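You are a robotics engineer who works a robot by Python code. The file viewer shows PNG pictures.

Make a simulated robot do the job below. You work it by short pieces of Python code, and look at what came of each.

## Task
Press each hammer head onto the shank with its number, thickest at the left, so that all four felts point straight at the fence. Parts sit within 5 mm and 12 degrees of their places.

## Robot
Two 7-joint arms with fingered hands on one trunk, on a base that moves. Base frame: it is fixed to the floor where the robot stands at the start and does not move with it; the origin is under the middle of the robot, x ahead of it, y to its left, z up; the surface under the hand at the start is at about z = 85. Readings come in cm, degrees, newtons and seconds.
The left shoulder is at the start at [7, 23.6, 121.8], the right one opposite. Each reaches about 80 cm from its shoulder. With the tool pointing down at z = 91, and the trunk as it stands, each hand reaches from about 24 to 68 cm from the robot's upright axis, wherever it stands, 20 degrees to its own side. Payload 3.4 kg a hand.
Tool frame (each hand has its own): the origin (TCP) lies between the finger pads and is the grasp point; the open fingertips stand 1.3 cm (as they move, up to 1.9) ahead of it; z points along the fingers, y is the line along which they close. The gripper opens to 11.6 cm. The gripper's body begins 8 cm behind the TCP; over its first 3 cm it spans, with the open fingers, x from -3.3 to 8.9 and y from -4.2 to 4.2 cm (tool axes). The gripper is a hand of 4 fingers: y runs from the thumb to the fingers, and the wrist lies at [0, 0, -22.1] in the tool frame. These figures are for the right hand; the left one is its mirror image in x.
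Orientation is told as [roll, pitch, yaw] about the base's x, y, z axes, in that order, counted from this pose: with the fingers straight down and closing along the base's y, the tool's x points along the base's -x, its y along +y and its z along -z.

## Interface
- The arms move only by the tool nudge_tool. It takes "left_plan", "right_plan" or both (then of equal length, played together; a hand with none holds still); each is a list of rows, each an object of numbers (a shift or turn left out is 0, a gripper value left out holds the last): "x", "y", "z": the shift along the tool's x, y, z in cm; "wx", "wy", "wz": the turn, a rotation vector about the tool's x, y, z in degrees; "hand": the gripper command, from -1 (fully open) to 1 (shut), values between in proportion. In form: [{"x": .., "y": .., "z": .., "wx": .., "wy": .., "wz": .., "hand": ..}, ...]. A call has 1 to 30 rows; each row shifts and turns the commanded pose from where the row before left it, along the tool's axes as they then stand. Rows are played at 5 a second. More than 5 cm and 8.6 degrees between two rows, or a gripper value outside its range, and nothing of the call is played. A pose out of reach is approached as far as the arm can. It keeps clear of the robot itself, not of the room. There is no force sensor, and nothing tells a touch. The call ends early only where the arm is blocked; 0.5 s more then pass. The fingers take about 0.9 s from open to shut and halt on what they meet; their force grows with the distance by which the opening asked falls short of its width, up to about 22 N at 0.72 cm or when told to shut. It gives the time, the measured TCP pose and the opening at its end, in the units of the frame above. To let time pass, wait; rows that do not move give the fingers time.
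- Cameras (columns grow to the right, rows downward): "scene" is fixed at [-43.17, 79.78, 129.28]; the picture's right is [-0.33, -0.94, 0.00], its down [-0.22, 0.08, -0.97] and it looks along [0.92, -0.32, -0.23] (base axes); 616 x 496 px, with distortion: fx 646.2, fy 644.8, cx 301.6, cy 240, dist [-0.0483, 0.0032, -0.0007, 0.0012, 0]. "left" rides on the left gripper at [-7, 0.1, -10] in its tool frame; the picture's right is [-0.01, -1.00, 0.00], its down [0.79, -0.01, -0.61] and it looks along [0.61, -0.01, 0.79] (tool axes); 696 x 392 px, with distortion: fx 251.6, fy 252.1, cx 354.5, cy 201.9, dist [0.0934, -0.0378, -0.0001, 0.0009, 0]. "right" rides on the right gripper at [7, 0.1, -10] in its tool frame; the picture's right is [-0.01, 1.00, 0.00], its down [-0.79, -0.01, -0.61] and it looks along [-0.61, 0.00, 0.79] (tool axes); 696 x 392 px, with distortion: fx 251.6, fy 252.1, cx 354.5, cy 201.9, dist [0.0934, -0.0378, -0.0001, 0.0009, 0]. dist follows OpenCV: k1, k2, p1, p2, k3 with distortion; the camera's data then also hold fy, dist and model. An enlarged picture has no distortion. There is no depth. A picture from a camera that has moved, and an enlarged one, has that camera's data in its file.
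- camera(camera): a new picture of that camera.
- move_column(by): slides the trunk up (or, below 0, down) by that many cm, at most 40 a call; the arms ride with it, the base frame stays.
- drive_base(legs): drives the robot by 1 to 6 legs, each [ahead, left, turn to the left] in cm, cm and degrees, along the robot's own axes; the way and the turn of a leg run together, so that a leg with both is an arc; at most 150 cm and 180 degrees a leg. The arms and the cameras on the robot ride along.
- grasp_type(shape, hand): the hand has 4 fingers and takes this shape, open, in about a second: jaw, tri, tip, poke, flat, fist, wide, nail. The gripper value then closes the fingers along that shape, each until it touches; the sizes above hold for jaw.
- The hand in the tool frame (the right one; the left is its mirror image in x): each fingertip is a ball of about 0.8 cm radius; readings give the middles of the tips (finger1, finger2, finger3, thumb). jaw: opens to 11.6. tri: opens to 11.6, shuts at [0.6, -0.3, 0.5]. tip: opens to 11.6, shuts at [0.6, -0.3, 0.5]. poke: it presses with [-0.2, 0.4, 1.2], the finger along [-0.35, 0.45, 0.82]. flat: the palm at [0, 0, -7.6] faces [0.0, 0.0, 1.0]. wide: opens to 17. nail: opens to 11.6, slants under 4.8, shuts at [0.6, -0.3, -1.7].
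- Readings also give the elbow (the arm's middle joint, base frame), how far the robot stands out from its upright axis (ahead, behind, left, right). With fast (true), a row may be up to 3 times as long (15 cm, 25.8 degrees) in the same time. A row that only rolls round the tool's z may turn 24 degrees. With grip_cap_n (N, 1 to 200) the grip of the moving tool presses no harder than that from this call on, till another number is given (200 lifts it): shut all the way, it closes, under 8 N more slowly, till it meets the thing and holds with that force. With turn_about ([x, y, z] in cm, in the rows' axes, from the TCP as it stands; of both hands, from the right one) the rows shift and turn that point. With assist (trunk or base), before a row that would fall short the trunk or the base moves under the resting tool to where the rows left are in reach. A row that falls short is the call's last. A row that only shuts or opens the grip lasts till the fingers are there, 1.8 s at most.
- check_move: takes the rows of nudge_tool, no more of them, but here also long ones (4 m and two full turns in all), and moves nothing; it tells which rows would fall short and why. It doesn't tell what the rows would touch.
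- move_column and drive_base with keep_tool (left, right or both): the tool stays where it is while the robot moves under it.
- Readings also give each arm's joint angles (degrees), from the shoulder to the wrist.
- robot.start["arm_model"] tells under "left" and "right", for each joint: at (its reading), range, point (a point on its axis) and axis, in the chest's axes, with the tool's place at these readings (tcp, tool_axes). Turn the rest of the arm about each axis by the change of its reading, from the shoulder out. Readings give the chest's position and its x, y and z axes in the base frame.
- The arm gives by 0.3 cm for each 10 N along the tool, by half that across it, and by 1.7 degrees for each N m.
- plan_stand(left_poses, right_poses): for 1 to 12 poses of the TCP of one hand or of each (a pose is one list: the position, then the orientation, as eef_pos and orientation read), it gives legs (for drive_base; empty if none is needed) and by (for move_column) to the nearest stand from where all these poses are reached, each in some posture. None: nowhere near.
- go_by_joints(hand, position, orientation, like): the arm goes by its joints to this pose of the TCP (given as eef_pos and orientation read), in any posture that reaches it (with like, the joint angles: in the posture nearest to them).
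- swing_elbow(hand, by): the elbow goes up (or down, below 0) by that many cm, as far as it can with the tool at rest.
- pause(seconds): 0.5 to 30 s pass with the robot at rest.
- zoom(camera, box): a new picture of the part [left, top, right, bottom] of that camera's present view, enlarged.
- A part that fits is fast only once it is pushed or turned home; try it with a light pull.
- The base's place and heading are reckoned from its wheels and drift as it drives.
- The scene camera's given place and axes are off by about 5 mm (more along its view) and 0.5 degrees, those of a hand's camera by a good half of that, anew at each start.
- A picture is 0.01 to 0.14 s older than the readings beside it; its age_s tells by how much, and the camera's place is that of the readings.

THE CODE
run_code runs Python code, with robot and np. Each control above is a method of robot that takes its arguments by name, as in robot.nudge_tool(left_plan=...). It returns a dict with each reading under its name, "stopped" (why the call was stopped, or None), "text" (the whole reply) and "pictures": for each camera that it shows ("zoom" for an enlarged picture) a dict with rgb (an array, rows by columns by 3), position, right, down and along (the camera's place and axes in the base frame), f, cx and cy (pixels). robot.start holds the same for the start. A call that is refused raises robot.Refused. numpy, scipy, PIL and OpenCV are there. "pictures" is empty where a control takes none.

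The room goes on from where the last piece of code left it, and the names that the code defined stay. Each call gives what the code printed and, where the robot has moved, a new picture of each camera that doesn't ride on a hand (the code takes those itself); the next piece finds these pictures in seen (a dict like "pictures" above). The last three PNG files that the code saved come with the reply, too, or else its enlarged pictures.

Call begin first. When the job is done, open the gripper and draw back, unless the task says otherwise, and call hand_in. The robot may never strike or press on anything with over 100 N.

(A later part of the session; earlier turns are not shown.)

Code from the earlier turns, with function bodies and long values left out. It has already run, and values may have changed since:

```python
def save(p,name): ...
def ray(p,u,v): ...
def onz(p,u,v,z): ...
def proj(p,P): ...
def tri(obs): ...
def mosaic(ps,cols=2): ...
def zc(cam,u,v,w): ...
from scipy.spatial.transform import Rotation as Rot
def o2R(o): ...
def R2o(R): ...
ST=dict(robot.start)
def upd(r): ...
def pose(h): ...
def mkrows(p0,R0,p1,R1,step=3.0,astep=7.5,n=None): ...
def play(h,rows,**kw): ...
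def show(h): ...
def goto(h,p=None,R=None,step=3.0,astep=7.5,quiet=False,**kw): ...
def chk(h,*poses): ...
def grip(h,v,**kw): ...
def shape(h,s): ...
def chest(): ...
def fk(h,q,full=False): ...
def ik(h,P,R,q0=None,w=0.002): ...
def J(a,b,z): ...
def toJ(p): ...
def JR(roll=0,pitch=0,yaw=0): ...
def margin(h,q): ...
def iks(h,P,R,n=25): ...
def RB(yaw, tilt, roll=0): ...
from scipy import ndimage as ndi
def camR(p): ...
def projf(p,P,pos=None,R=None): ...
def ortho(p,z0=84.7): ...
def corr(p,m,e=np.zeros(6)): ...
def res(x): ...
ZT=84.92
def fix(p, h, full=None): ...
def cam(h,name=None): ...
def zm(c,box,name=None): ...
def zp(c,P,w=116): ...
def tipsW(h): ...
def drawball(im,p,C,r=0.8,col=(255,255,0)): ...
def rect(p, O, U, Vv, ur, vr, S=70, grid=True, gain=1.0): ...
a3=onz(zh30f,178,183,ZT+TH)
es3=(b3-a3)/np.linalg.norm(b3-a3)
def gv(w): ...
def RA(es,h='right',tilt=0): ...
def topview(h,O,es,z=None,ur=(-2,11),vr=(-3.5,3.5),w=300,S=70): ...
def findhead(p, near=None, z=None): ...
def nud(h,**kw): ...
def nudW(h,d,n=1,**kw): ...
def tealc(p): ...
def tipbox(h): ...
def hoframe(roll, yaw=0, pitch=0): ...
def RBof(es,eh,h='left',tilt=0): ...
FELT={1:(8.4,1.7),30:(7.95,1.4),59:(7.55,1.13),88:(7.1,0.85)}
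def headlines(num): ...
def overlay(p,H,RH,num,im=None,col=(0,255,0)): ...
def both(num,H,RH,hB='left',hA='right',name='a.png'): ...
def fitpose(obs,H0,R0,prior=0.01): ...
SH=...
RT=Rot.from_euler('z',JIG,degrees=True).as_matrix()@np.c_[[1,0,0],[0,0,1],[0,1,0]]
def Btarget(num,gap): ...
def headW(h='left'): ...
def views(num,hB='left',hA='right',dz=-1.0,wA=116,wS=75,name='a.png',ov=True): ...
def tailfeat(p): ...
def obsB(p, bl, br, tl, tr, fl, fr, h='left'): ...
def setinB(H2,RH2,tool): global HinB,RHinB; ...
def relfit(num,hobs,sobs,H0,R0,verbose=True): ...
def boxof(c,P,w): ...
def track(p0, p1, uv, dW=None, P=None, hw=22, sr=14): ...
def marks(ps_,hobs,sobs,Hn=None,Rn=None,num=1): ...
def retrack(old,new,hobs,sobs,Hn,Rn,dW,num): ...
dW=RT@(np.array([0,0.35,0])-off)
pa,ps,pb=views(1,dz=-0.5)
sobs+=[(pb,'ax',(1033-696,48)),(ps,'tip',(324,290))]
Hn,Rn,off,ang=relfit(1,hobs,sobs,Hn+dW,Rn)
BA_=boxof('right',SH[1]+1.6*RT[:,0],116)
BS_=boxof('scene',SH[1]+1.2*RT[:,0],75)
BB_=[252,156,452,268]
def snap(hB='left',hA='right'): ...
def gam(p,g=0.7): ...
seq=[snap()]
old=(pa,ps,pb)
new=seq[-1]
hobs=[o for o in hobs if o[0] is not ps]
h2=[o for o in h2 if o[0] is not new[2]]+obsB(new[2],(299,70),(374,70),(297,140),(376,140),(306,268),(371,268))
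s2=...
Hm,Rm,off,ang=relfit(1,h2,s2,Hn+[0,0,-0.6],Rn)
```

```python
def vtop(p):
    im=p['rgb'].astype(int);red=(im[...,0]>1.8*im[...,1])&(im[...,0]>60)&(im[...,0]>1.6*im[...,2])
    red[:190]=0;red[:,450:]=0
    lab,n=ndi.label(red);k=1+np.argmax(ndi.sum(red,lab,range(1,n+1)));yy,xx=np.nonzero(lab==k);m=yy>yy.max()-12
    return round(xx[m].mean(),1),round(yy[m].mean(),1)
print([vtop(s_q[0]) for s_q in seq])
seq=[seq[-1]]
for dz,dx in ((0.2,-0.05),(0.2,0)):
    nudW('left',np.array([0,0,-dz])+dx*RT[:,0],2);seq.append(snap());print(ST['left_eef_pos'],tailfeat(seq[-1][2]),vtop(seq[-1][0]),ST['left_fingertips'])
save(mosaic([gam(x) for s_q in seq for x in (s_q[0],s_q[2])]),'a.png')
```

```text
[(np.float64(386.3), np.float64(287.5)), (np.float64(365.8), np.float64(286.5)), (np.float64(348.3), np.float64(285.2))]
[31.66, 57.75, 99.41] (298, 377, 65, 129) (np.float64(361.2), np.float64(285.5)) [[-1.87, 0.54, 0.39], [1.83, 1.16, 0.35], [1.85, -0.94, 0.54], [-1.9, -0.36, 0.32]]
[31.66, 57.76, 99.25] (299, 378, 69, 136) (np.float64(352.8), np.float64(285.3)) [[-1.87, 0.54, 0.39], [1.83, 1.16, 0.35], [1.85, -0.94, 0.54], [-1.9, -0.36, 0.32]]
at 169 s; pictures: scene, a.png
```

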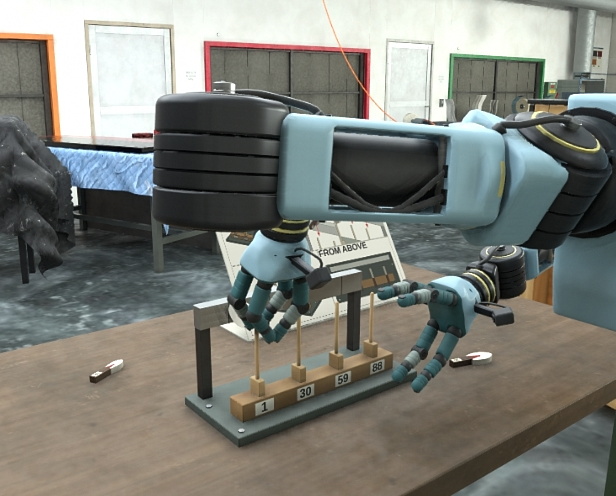

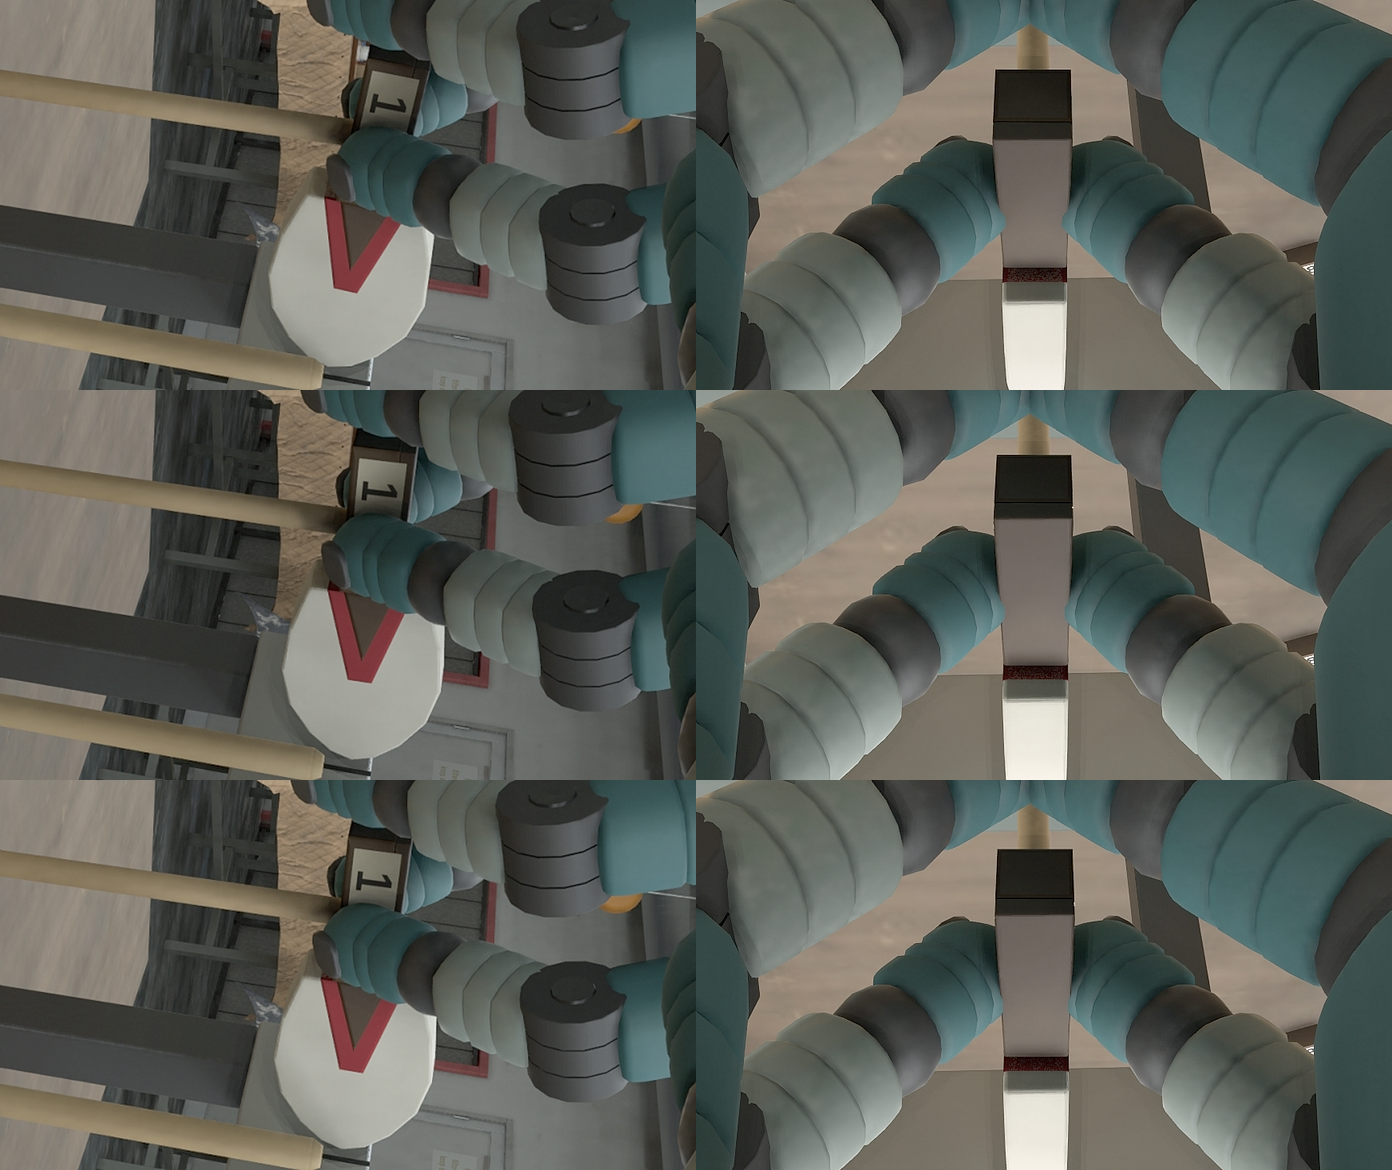

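```python
def sideview(p,num,tipuv=None,sg=-1,S=70):
    # picture of the head's near face, origin at the shank's tip; tipuv anchors the camera
    q=dict(p)
    if tipuv is not None:
        o,r=ray(p,*tipuv);d=SH[num]-o;q['position']=o+(d-r*(d@r))
    im=rect(q,SH[num]+sg*0.5*RT[:,2],RT[:,0],[0,0,1],(-3,7),(-2.5,2.5),S=S,gain=1.5)
    return im
ims=[sideview(seq[-1][0],1,(363,133))]
seq=[seq[-1]]
for dz,dx in ((0.25,0.02),(0.25,0)):
    nudW('left',np.array([0,0,-dz])+dx*RT[:,0],2);seq.append(snap());print(ST['left_eef_pos'],tailfeat(seq[-1][2]),vtop(seq[-1][0]),ST['left_fingertips'])
    ims.append(sideview(seq[-1][0],1,(363,133)))
save(mosaic([x for i,s_q in zip(ims,seq) for x in (i,gam(s_q[2]))]),'a.png')
```

```text
[31.68, 57.8, 99.27] (300, 379, 71, 139) (np.float64(347.4), np.float64(285.3)) [[-1.87, 0.54, 0.39], [1.83, 1.16, 0.35], [1.85, -0.94, 0.54], [-1.9, -0.36, 0.32]]
[31.73, 57.76, 98.98] (301, 380, 71, 138) (np.float64(348.8), np.float64(283.7)) [[-1.87, 0.54, 0.39], [1.83, 1.16, 0.35], [1.85, -0.94, 0.54], [-1.9, -0.36, 0.32]]
at 171 s; pictures: scene, a.png
```

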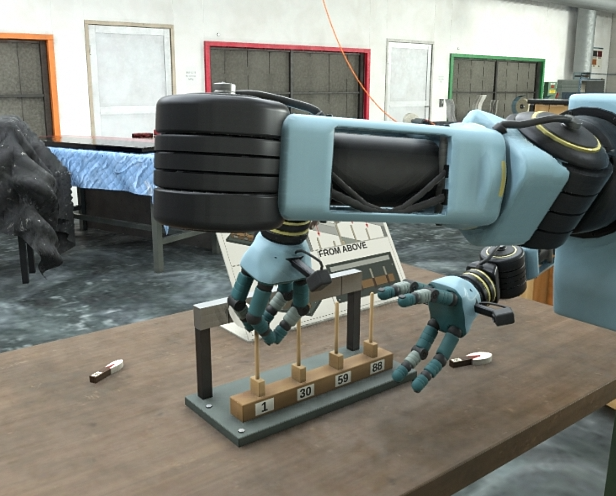

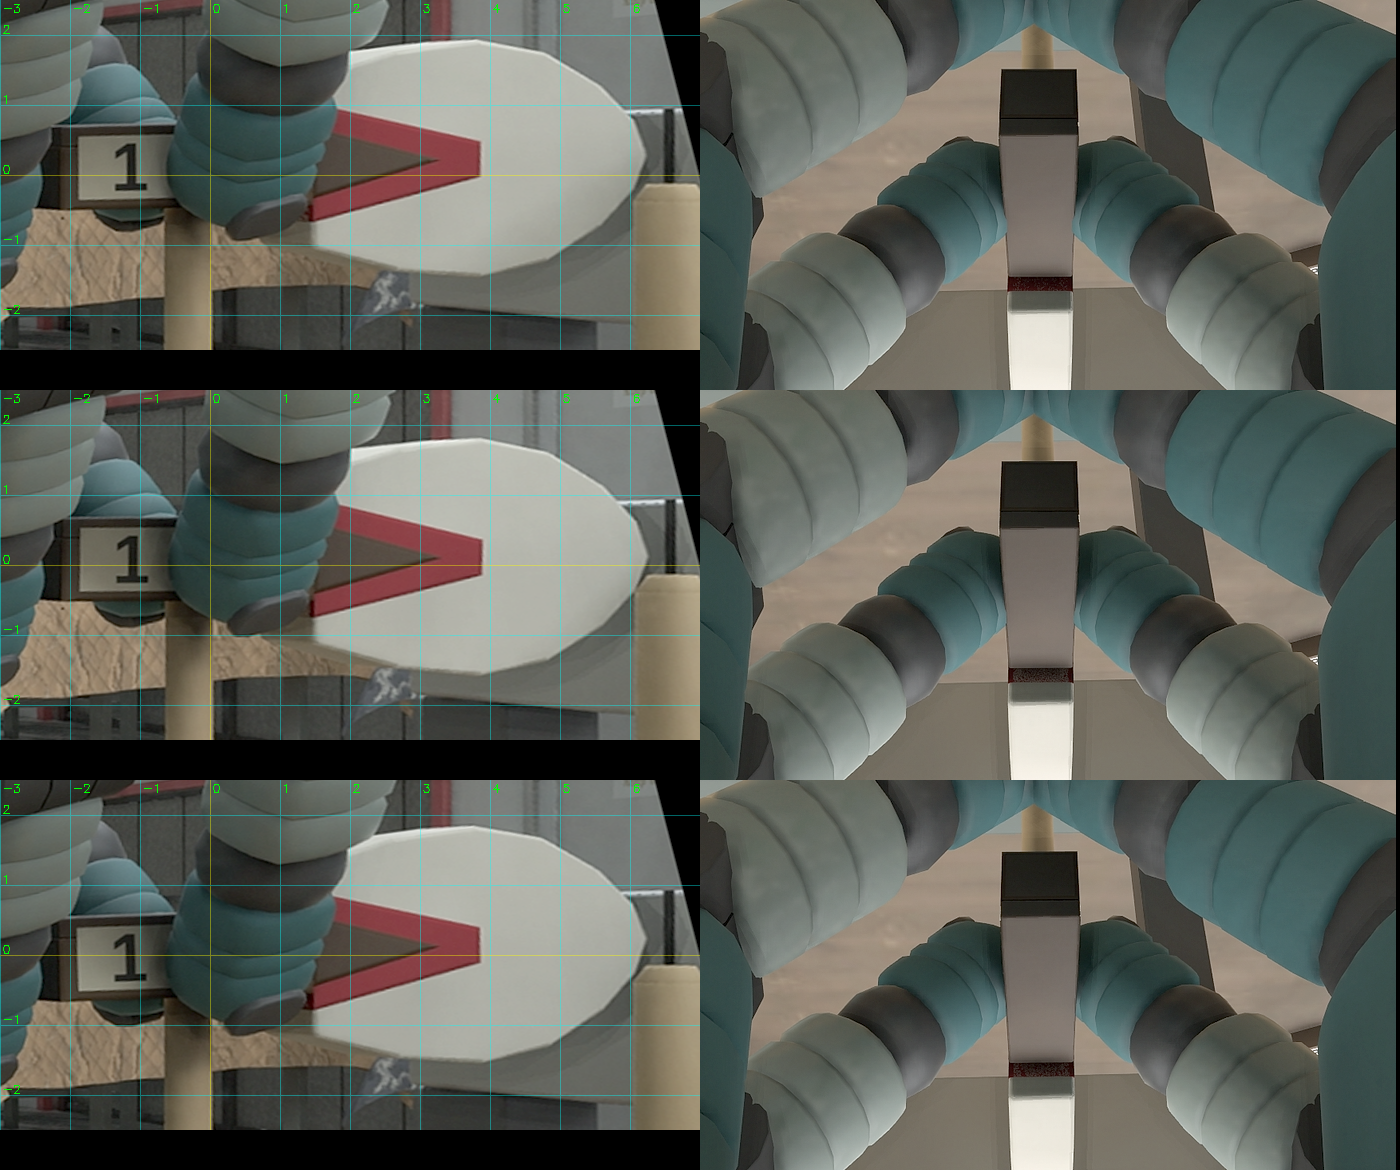

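```python
ims=[];seq=[]
for dz,dx in ((0.25,0.02),(0.25,0),(0.2,0)):
    nudW('left',np.array([0,0,-dz])+dx*RT[:,0],2);seq.append(snap());tf=tailfeat(seq[-1][2]);print(ST['left_eef_pos'],tf,vtop(seq[-1][0]),ST['left_fingertips'])
    ims.append(sideview(seq[-1][0],1,(363,133)))
    if tf is None or tf[2]>82: break
save(mosaic([x for i,s_q in zip(ims,seq) for x in (i,gam(s_q[2]))]),'a.png')
```

```text
[31.82, 57.88, 98.8] (300, 380, 69, 136) (np.float64(329.8), np.float64(280.7)) [[-1.87, 0.54, 0.39], [1.83, 1.16, 0.35], [1.85, -0.94, 0.54], [-1.9, -0.36, 0.32]]
[31.81, 57.73, 98.67] (300, 379, 73, 139) (np.float64(329.3), np.float64(279.6)) [[-1.87, 0.54, 0.39], [1.83, 1.16, 0.35], [1.85, -0.94, 0.54], [-1.9, -0.36, 0.32]]
[31.79, 57.61, 98.55] (303, 383, 76, 144) (np.float64(330.2), np.float64(281.7)) [[-1.87, 0.54, 0.39], [1.9, 1.03, 0.39], [1.85, -0.94, 0.54], [-1.9, -0.36, 0.32]]
at 173 s; pictures: scene, a.png
```

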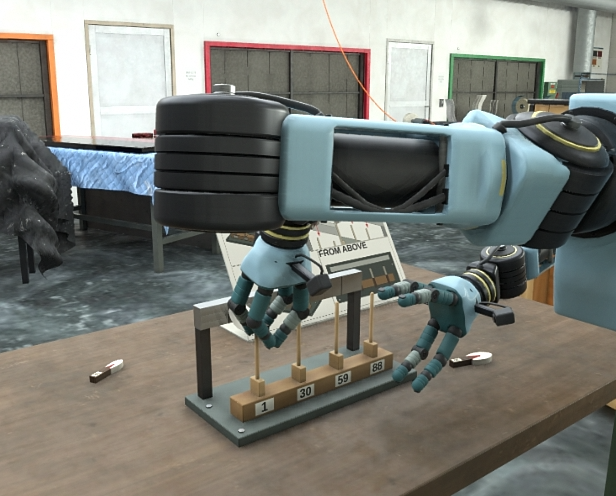

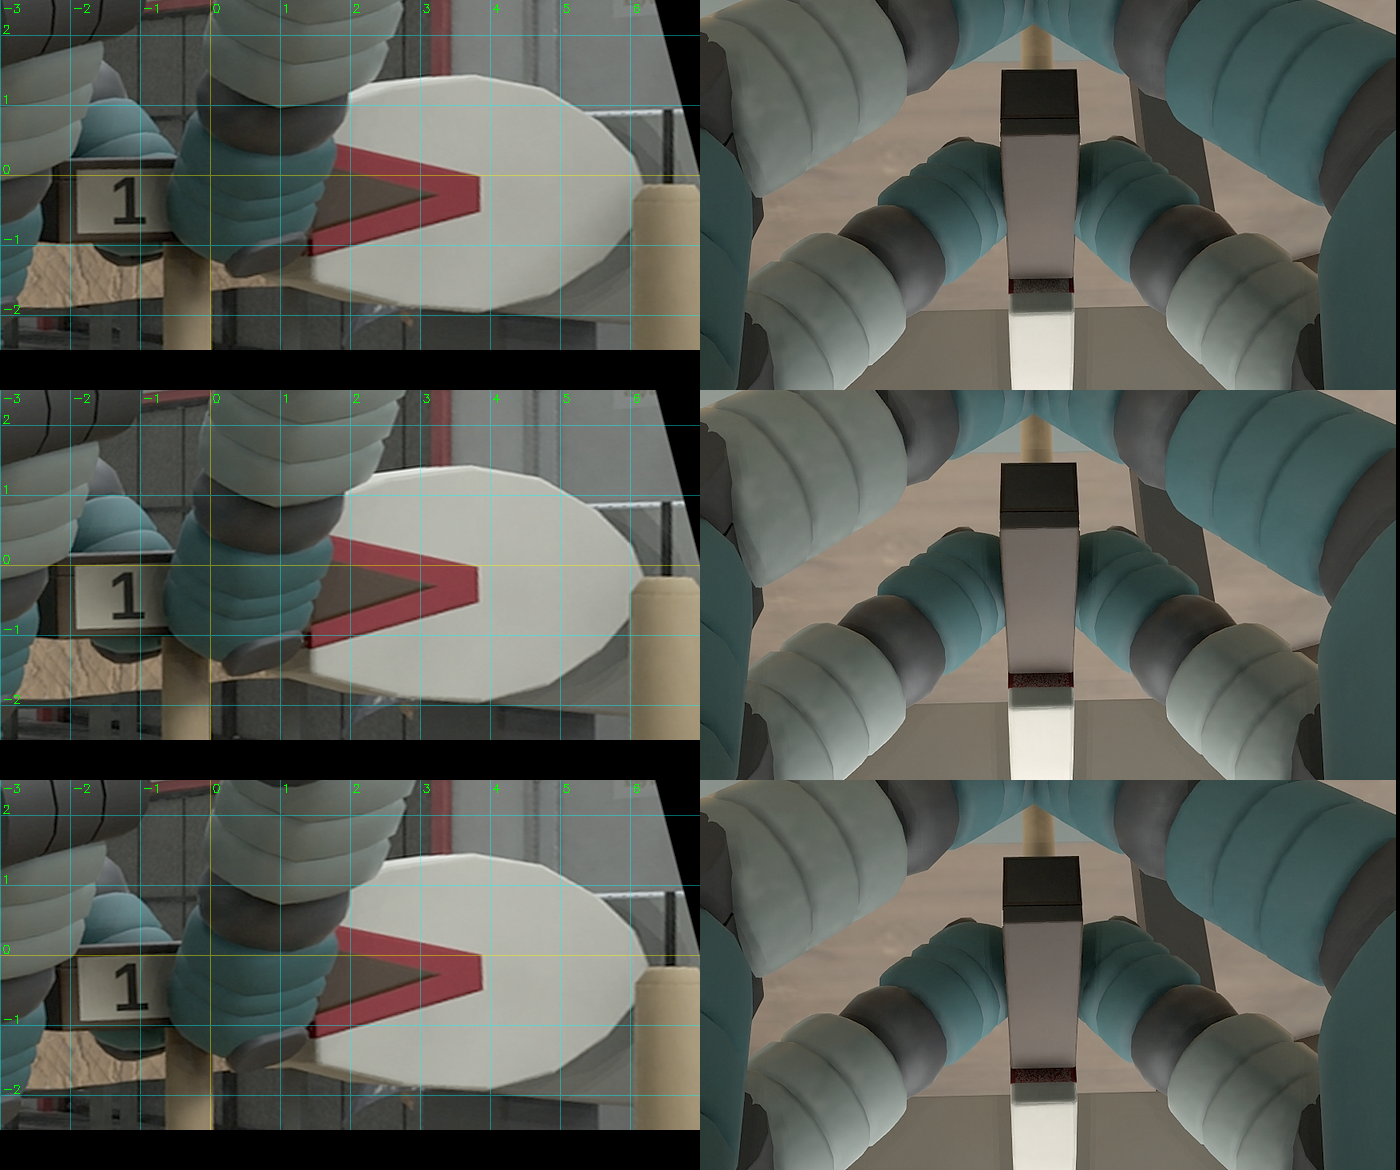

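```python
ims=[];seq=[]
for dz in (0.9,0.25):
    nudW('left',[0,0,dz],2);seq.append(snap());print(ST['left_eef_pos'],tailfeat(seq[-1][2]),vtop(seq[-1][0]))
    ims.append(sideview(seq[-1][0],1,(363,133)))
save(mosaic([x for i,s_q in zip(ims,seq) for x in (i,gam(s_q[2]))]),'a.png')
```

```text
[31.85, 57.65, 98.79] (303, 383, 64, 130) (np.float64(332.8), np.float64(279.7))
[31.82, 57.64, 98.97] (303, 382, 61, 126) (np.float64(331.1), np.float64(280.8))
at 174 s; pictures: scene, a.png
```

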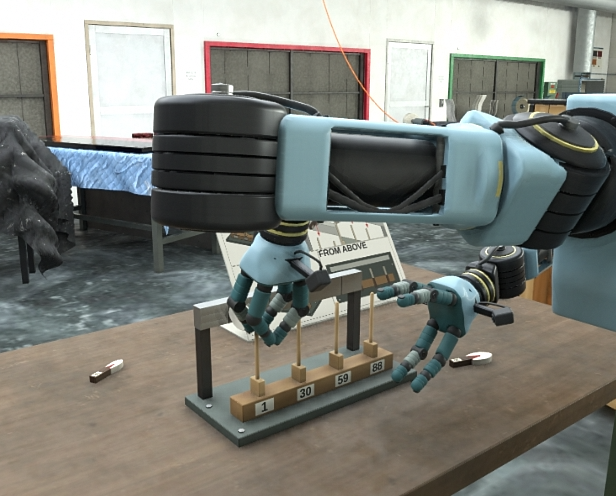

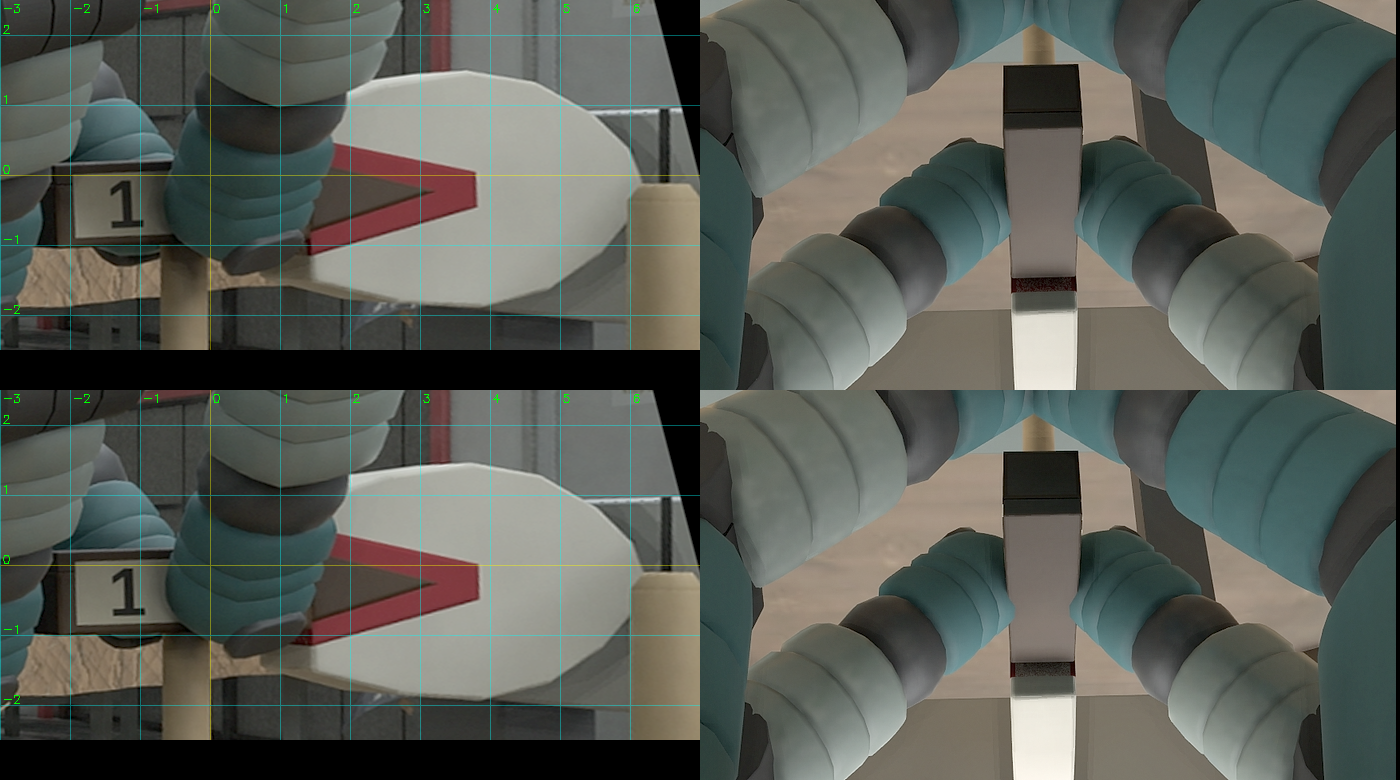

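```python
nudW('left',[0,0,-0.15])
grip('left',gv(3.0));nudW('left',[0,0,6],6)
a,s_c,b=snap()
b=zp('left',SH[1]+2*RT[:,0],200)
def topcheck(p,num): return rect(p,SH[num]+[0,0,0.3],RT[:,0],RT[:,2],(-3,8),(-2.5,2.5),S=63,gain=1.3)
save(mosaic([sideview(a,1,(363,133)),topcheck(b,1),s_c,cam('left')]),'a.png')
```

```text
at 177 s; pictures: scene, a.png
```

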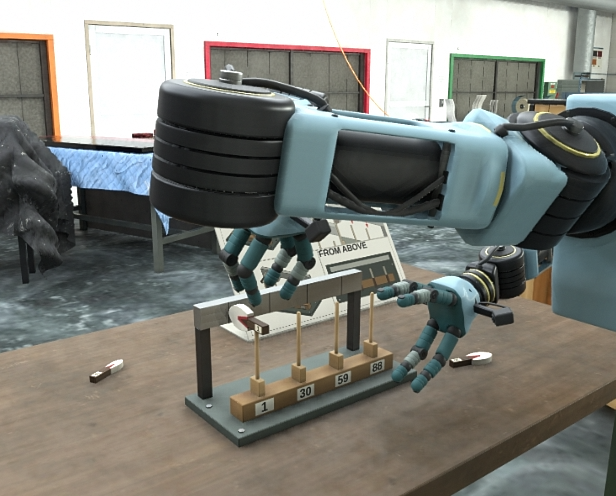

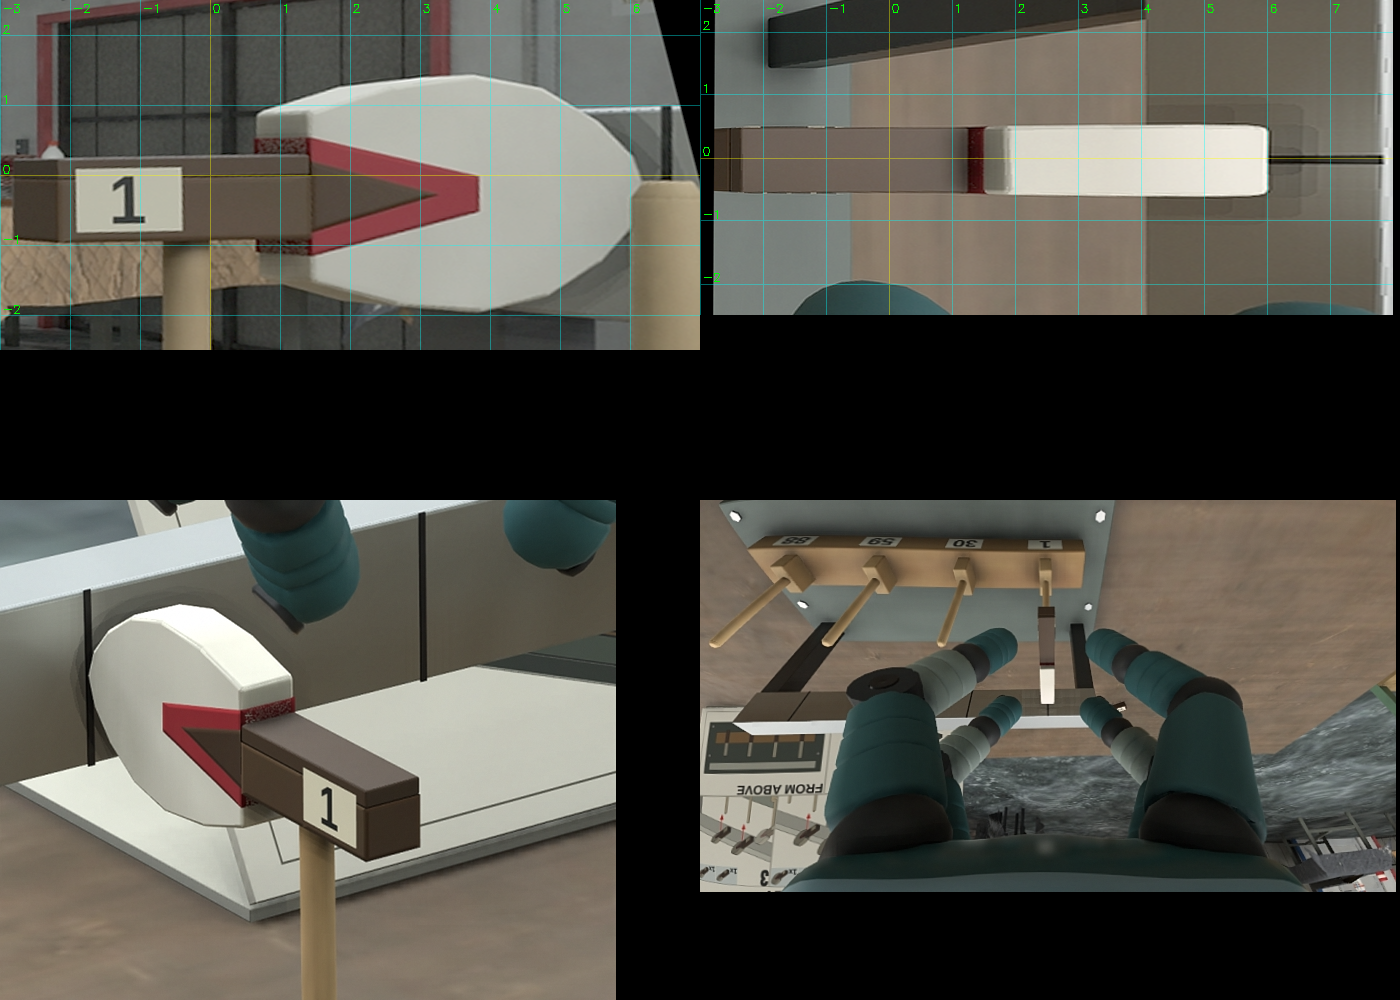

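```python
nudW('left',[0,0,6],3)
goto('left',J(49,40,115),JR(0,0,120),quiet=True);goto('left',J(50,36,116),JR(0,0,50))
goto('right',J(41,6,102),JR(70,0,0),quiet=True)
grip('right',gv(4.2))
O3=a3.copy();O3[2]=ZT+1;es=es3.copy();print(O3,es)
G=O3+5.75*es;Rp=RA(es);Pp=G+1.9*es;Pp[2]=94
c=chk('right',(J(44,2,102),JR(20,0,40)),(Pp,Rp),(Pp-[0,0,7.6],Rp))
if 'every row' in c['text']:
    goto('right',J(44,2,102),JR(20,0,40),quiet=True);goto('right',Pp,Rp)
    p=zc('right',352,150,280);O3,es=findhead(p,pose('right')[0]);print(O3,es)
    p,im=topview('right',O3,es);save(im,'a.png')
```

```text
left pos [35.95, 49.94, 116.05] ori [0.3, 0.0, 68.5] w 3.08 q [120.7, 50.5, -96.6, 106.0, -66.5, 101.2, 16.5] elb [11.0, 65.95, 131.57]
[40.06 23.82 85.92] [ 0.07 -1.    0.  ]
6 every row is in reach
right fingertips at the last pose, as now bent (base frame): [[37.9, 13.9, 86.1], [37.6, 17.7, 86.1], [43.2, 18.1, 86.1], [43.6, 14.3, 86.1]]
right pos [40.53, 16.03, 94.07] ori [0.1, 0.3, 94.6] w 4.22 q [96.3, 48.0, -106.8, 126.5, -93.8, 78.0, 92.3] elb [41.21, -13.53, 122.73]
[39.94 24.01 85.92] [ 0.06 -1.    0.  ]
at 193 s; pictures: scene, a.png
```

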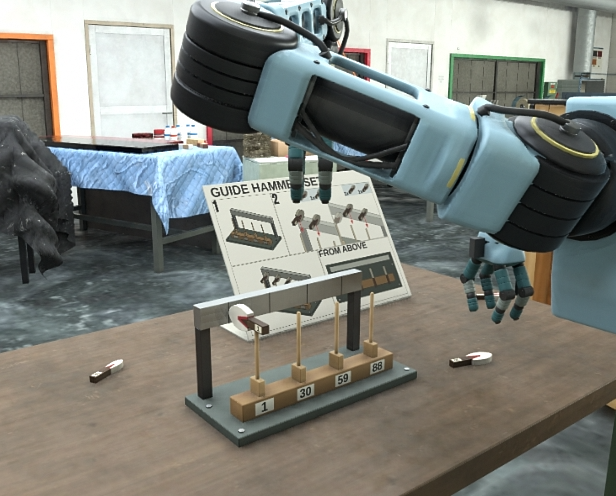

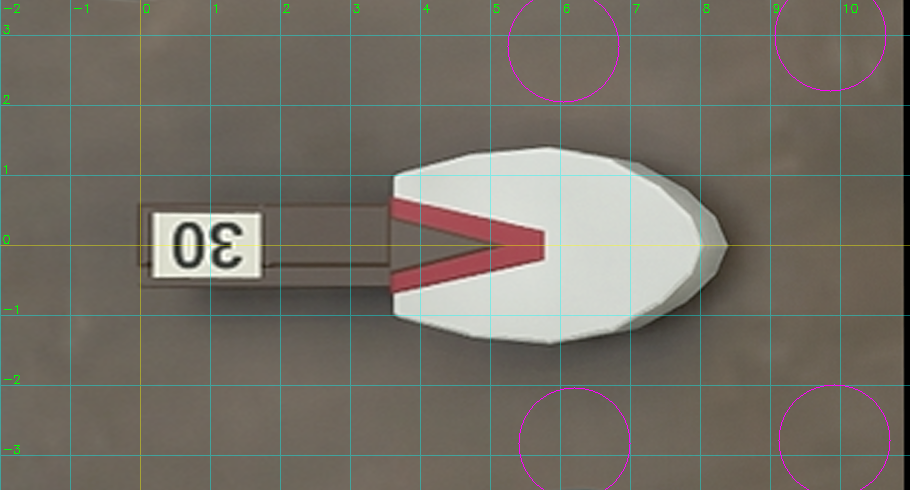

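```python
FELT[30]=(8.0,1.4)
CN={'right':(np.array([7,0.1,-10.]),Rot.from_euler('xyz',[-37.36,0,90.53],degrees=True).as_matrix()),'left':(np.array([-7,0.1,-10.]),Rot.from_euler('xyz',[-37.38,0,-90.53],degrees=True).as_matrix())}
def camtool(p):
    t,Rc=CN[p['hand']];R=camR(p['raw'])@Rc.T;return p['raw']['position']-R@t,R
def rel(h,p,P,R,**kw):
    # move by the difference between the target and the tool pose as picture p has it
    t,R0=camtool(p);return play(h,mkrows(t,R0,np.array(P,float),R,**kw))
def approach(h,sg,zs=(90,87.2)):
    for z in zs:
        p=zc(h,352,175,300);O,e=findhead(p,pose(h)[0])
        P=O+(sg+1.9)*e;P[2]=z;R=RA(e,h)
        if np.linalg.norm((P-pose(h)[0])[:2])>1.5: print('head is off',O,e);return None
        rel(h,p,P,R,step=1.0)
    p=zc(h,352,190,300);O,e=findhead(p,pose(h)[0]);t,R=camtool(p);print('head tail in tool',R.T@(O-t),R.T@e,ST[h+'_eef_pos'],t)
    return p,O,e
def touchdown(h,sg,p,O,e):
    P=O+(sg+1.9)*e;P[2]=86.36
    t,R=camtool(p);dz=(t[2]+pose(h)[0][2])/2-t[2];P[2]-=dz
    rel(h,p,P,RA(e,h),step=0.3);show(h)
    p=zc(h,352,190,300);O,e=findhead(p,pose(h)[0]);t,R=camtool(p);print('head tail in tool',R.T@(O-t),R.T@e,t)
    return p,O,e
p,O3,es=approach('right',5.8)
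p,O3,es=touchdown('right',5.8,p,O3,es)
save(mosaic([p,zp('scene',O3+5*es,100)]),'a.png')
```

```text
head tail in tool [-7.81  0.04  1.39] [ 1. -0. -0.] [40.4, 16.18, 87.42] [40.43 16.24 87.29]
right pos [40.41, 16.46, 86.35] ori [-0.3, 0.1, 93.7] w 4.22 q [87.7, 44.2, -113.3, 121.4, -105.5, 70.0, 95.4] elb [41.71, -12.16, 119.78]
head tail in tool [-7.75  0.03  0.42] [ 1. -0.  0.] [40.51 16.38 86.35]
at 196 s; pictures: scene, a.png
```

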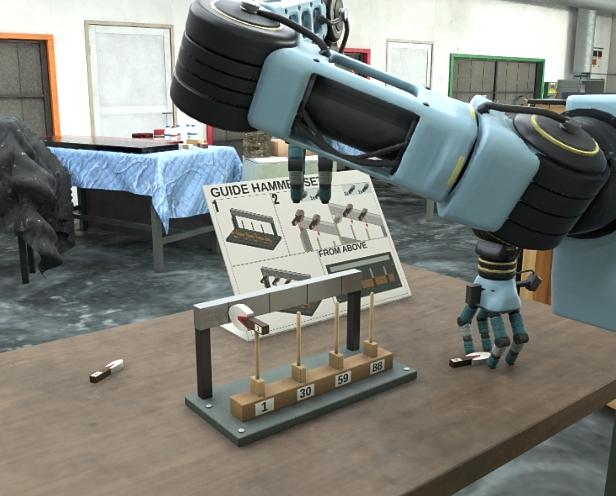

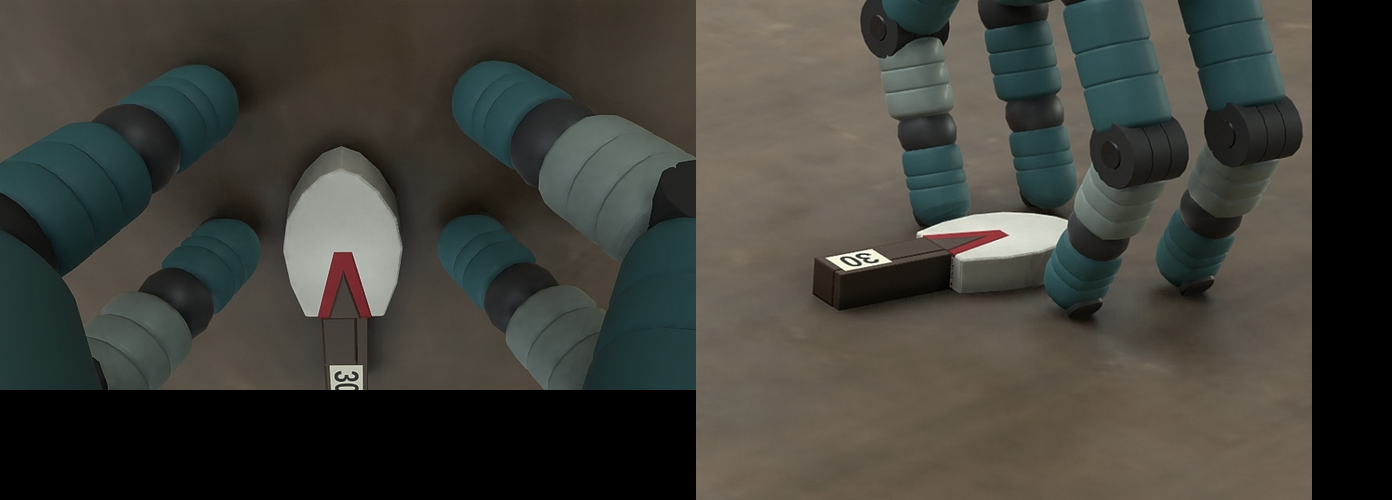

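```python
def pinchlift(h,O,e):
    grip(h,1.0,grip_cap_n=7);upd(robot.pause(seconds=0.7));print(ST[h+'_fingertips'],ST[h+'_eef_pos'])
    pa=zc(h,352,200,300)
    play(h,[dict(z=-0.5)]*2+[dict(z=-0.8)]*2);print(ST[h+'_fingertips'],ST[h+'_eef_pos'])
    pb=zc(h,352,200,300);sb=zp('scene',O+4*e+[0,0,1],100)
    save(mosaic([pa,pb,sb]),'a.png');return pb
pk=pinchlift('right',O3,es)
```

```text
[[1.84, 1.44, 0.35], [-1.89, 2.26, 0.52], [-1.88, -2.04, 0.42], [1.98, -0.65, 0.48]] [40.4, 16.45, 86.39]
[[1.9, 0.85, 0.31], [-1.92, 2.02, 0.41], [-1.95, -1.92, 0.34], [1.97, -0.36, 0.32]] [40.43, 16.42, 88.96]
at 200 s; pictures: scene, a.png
```

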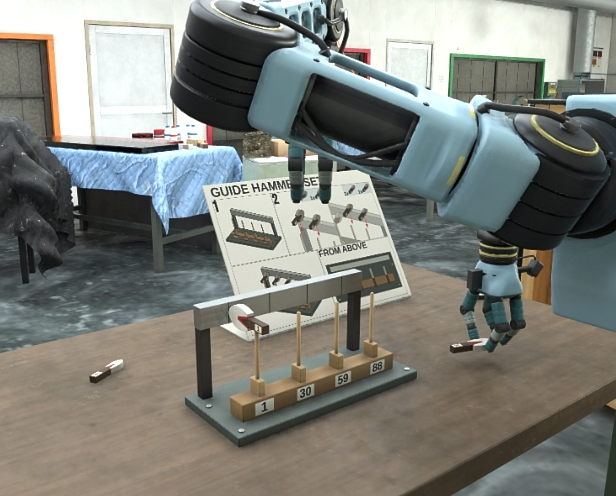

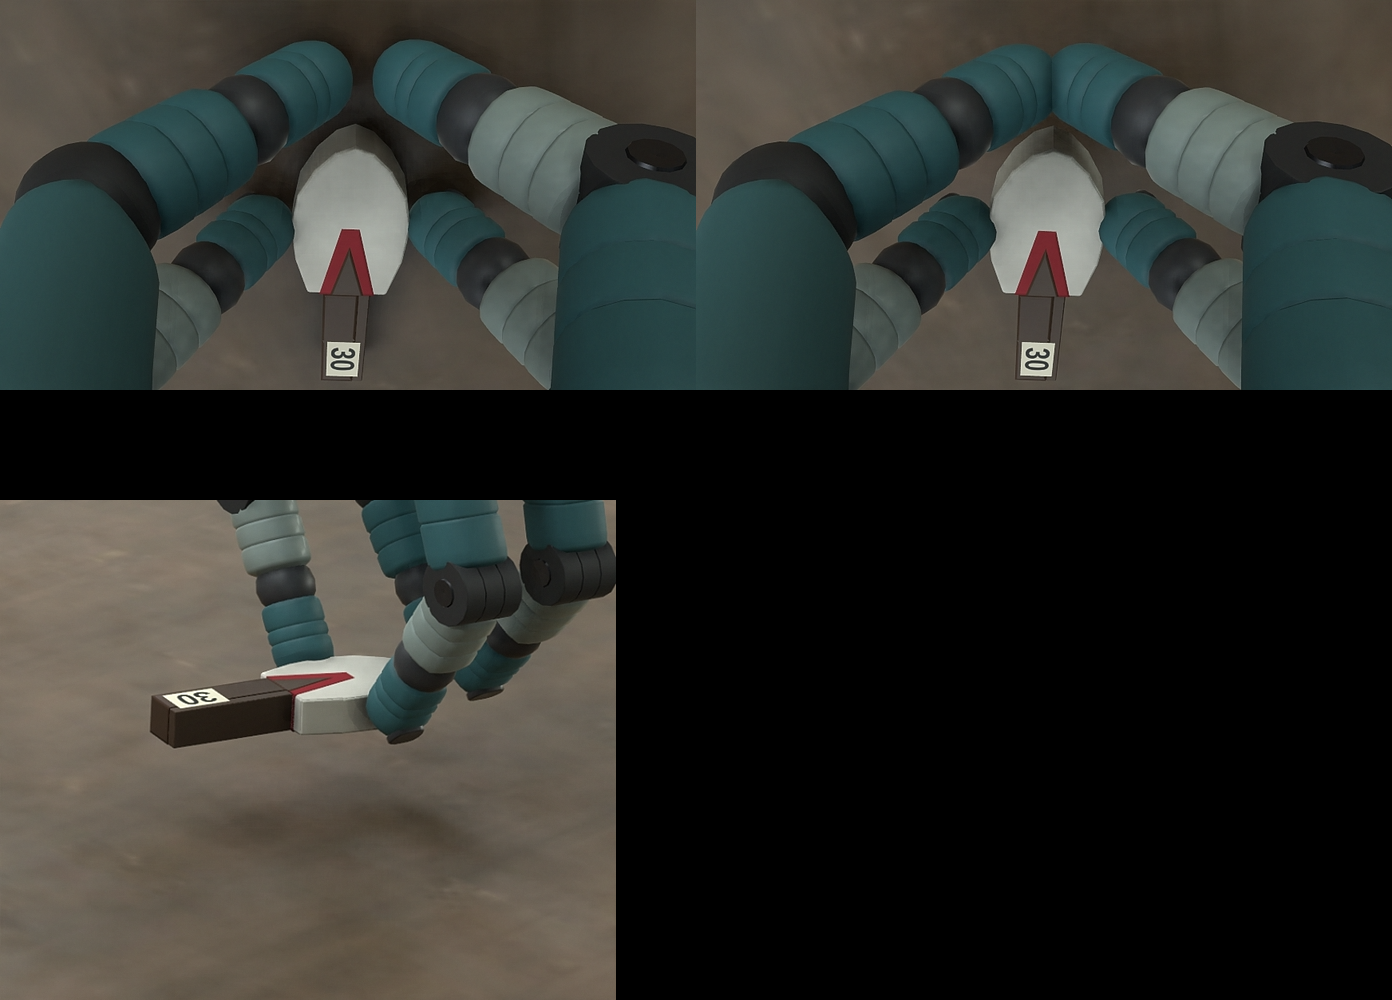

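```python
def headinA(h,zface=0.48):
    # head pose from the holding hand's own camera, assuming its face lies square to the tool
    p=zc(h,352,215,260);t,R=camtool(p)
    q=dict(p);M=np.diag([1,-1,-1.])@R.T   # a frame in which the face is level
    q['position']=M@(p['position']-t)+[0,0,100]
    for a in('right','down','along'): q[a]=M@p[a]
    O,e=findhead(q,[0,0,0],z=100-zface)
    O=t+M.T@(O-[0,0,100]);e=M.T@e;n=-R[:,2];hh=np.cross(e,n)
    print('tail in tool',R.T@(O-t),R.T@e)
    return O+2.2*e-0.5*n,np.c_[e,hh,n],p
play('right',[dict(z=-1.5)]*5)
Ra,s_,h_,n_=hoframe(60,0);Hh=J(52,-1,98);Pa=Hh+5.5*s_+0.98*n_
goto('right',J(46,-2,98),JR(15,0,35),step=2,astep=5,quiet=True)
goto('right',Pa,Ra,step=2,astep=5)
grip('left',gv(3.6))
H,RH,p=headinA('right')
Rb=RBof(RH[:,0],RH[:,1]);Pb=H-1.9*RH[:,0]+0.5*RH[:,1]
goto('left',J(52,22,116),JR(-10,0,10),quiet=True)
goto('left',Pb+7*RH[:,1],Rb)
H,RH,p=headinA('right')
pl=zp('left',H+1.5*RH[:,0],170);pr=zp('right',H+1.0*RH[:,0],200)
save(mosaic([overlay(pl,H,RH,30),overlay(pr,H,RH,30),pl,pr]),'a.png')
```

```text
right pos [44.6, 12.8, 98.72] ori [60.2, -0.1, 18.6] w 1.03 q [77.0, 82.4, -98.1, 113.1, -34.0, 53.0, 88.2] elb [30.38, -25.84, 119.94]
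tail in tool [-7.78 -0.34  0.48] [0.99 0.1  0.  ]
left pos [51.07, 19.63, 104.44] ori [-29.9, 5.2, 15.5] w 3.64 q [92.0, 6.9, -89.3, 73.0, -69.9, 67.1, -29.1] elb [26.64, 51.09, 122.97]
tail in tool [-7.76 -0.34  0.48] [0.99 0.1  0.  ]
at 216 s; pictures: scene, a.png
```

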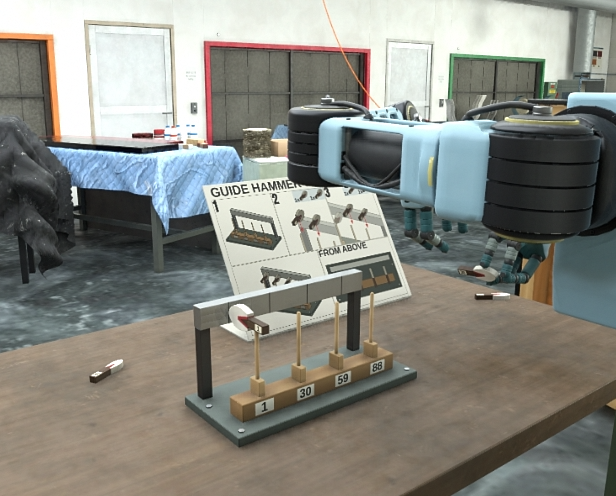

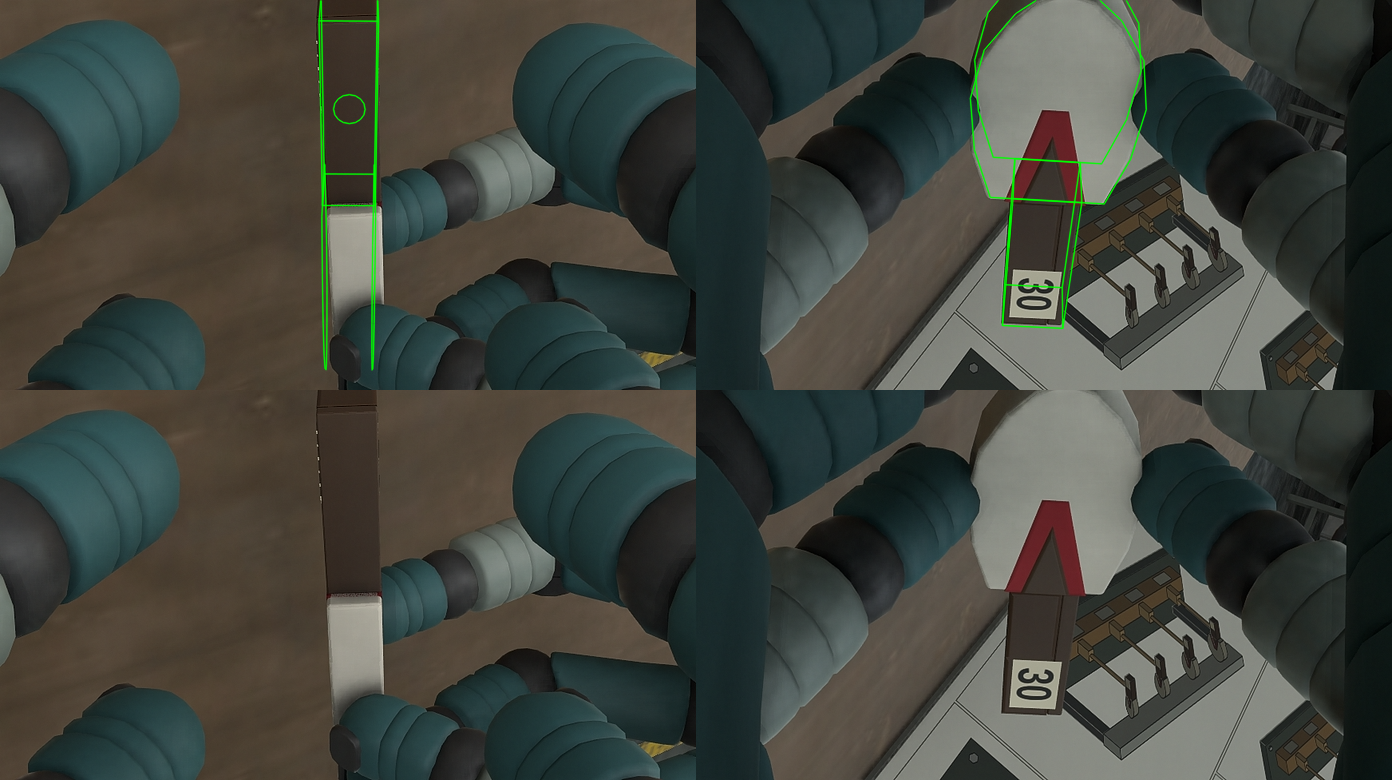

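```python
def Bpose(H,RH,hB,dh=0.6): return H-1.9*RH[:,0]+dh*RH[:,1],RBof(RH[:,0],RH[:,1],hB)
Pb,Rb=Bpose(H,RH,'left');Pb=Pb+0.05*RH[:,2]
goto('left',Pb+2.5*RH[:,1],Rb,step=1.2,quiet=True)
goto('left',Pb,Rb,step=0.7)
grip('left',gv(1.9))
H,RH,p=headinA('right')
pl,pr=both(30,H,RH);t,R=camtool(pl);print('hole in B',R.T@(H-t));print((tipsW('left')-H)@RH)
```

```text
left pos [51.7, 16.22, 98.38] ori [-30.0, 5.0, 15.5] w 3.64 q [86.0, -0.2, -92.8, 66.3, -73.4, 61.4, -30.6] elb [27.77, 48.07, 120.05]
tail in tool [-7.75 -0.35  0.48] [0.99 0.11 0.  ]
hole in B [ 2.04 -0.09  0.56]
[[-4.07  0.24 -1.68]
 [-0.24  0.12 -1.85]
 [-0.28  0.16  1.84]
 [-4.05  0.17  1.67]]
at 224 s; pictures: scene, a.png
```

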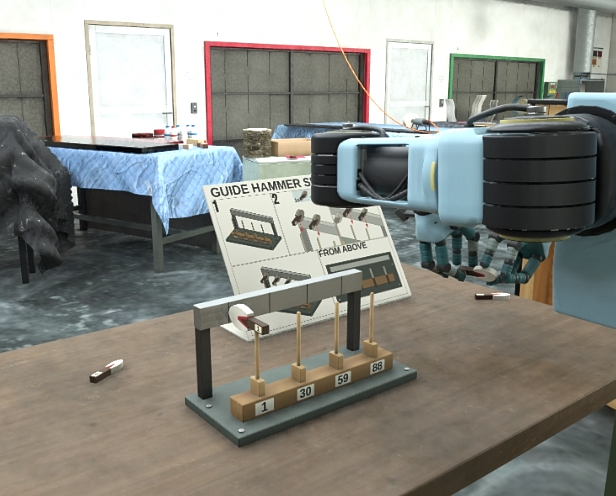

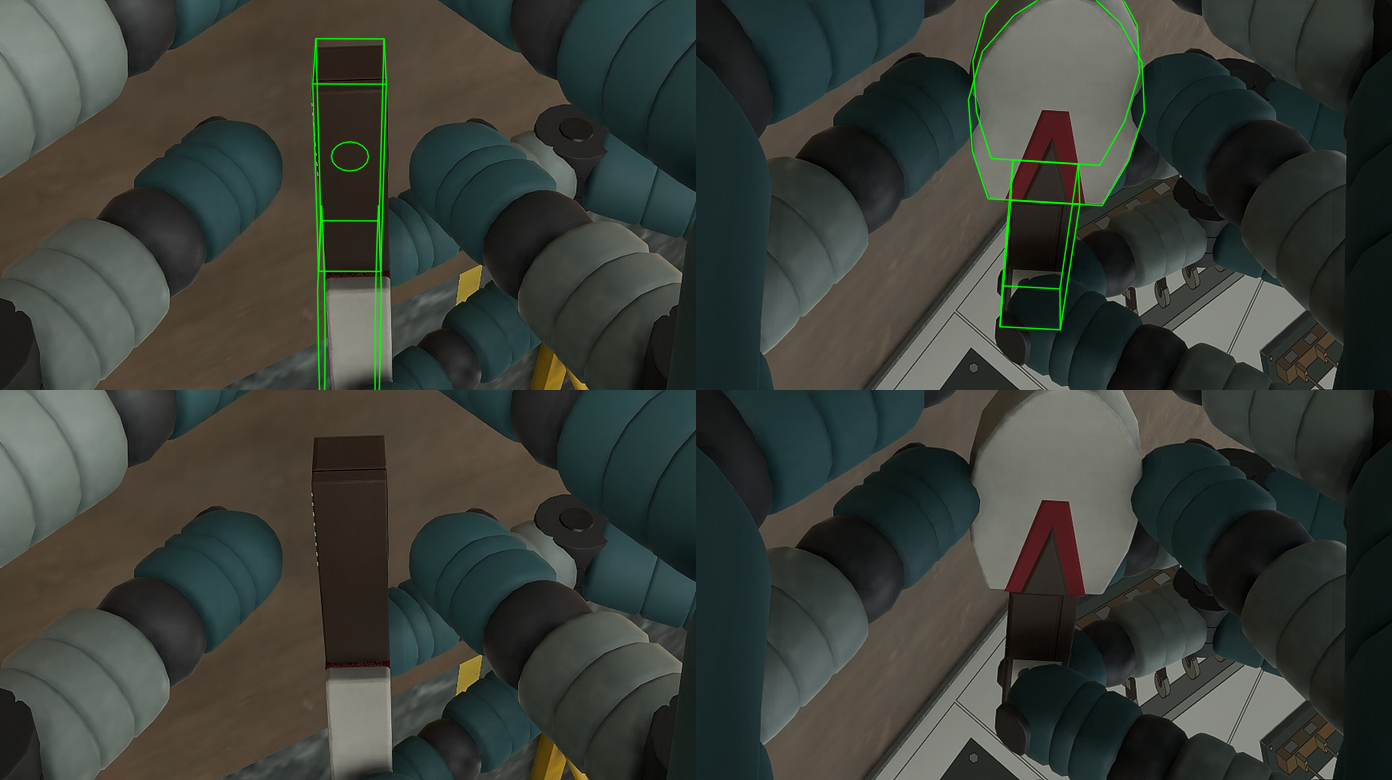

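```python
nudW('left',0.06*RH[:,0])
grip('left',1.0,grip_cap_n=10);upd(robot.pause(seconds=0.5));grip('left',1.0,grip_cap_n=200);print(ST['left_fingertips'])
p1=zm('left',BB_)
w=ST['left_fingertips'][1][1]-ST['left_fingertips'][2][1]
if 1.8<w<2.7:
    grip('right',gv(4.4));upd(robot.pause(seconds=0.5))
    play('right',[dict(z=-1.0,x=0.3)]*3+[dict(z=-1.5,x=0.5)]*2)
p2=zm('left',BB_);pr=zp('right',H+1.5*RH[:,0],200)
save(mosaic([p1,p2,overlay(pr,H,RH,30)]),'a.png')
```

```text
[[-1.9, 0.46, 0.29], [1.91, 0.97, 0.44], [2.0, -1.09, 0.48], [-1.89, -0.61, 0.3]]
at 233 s; pictures: scene, a.png
```

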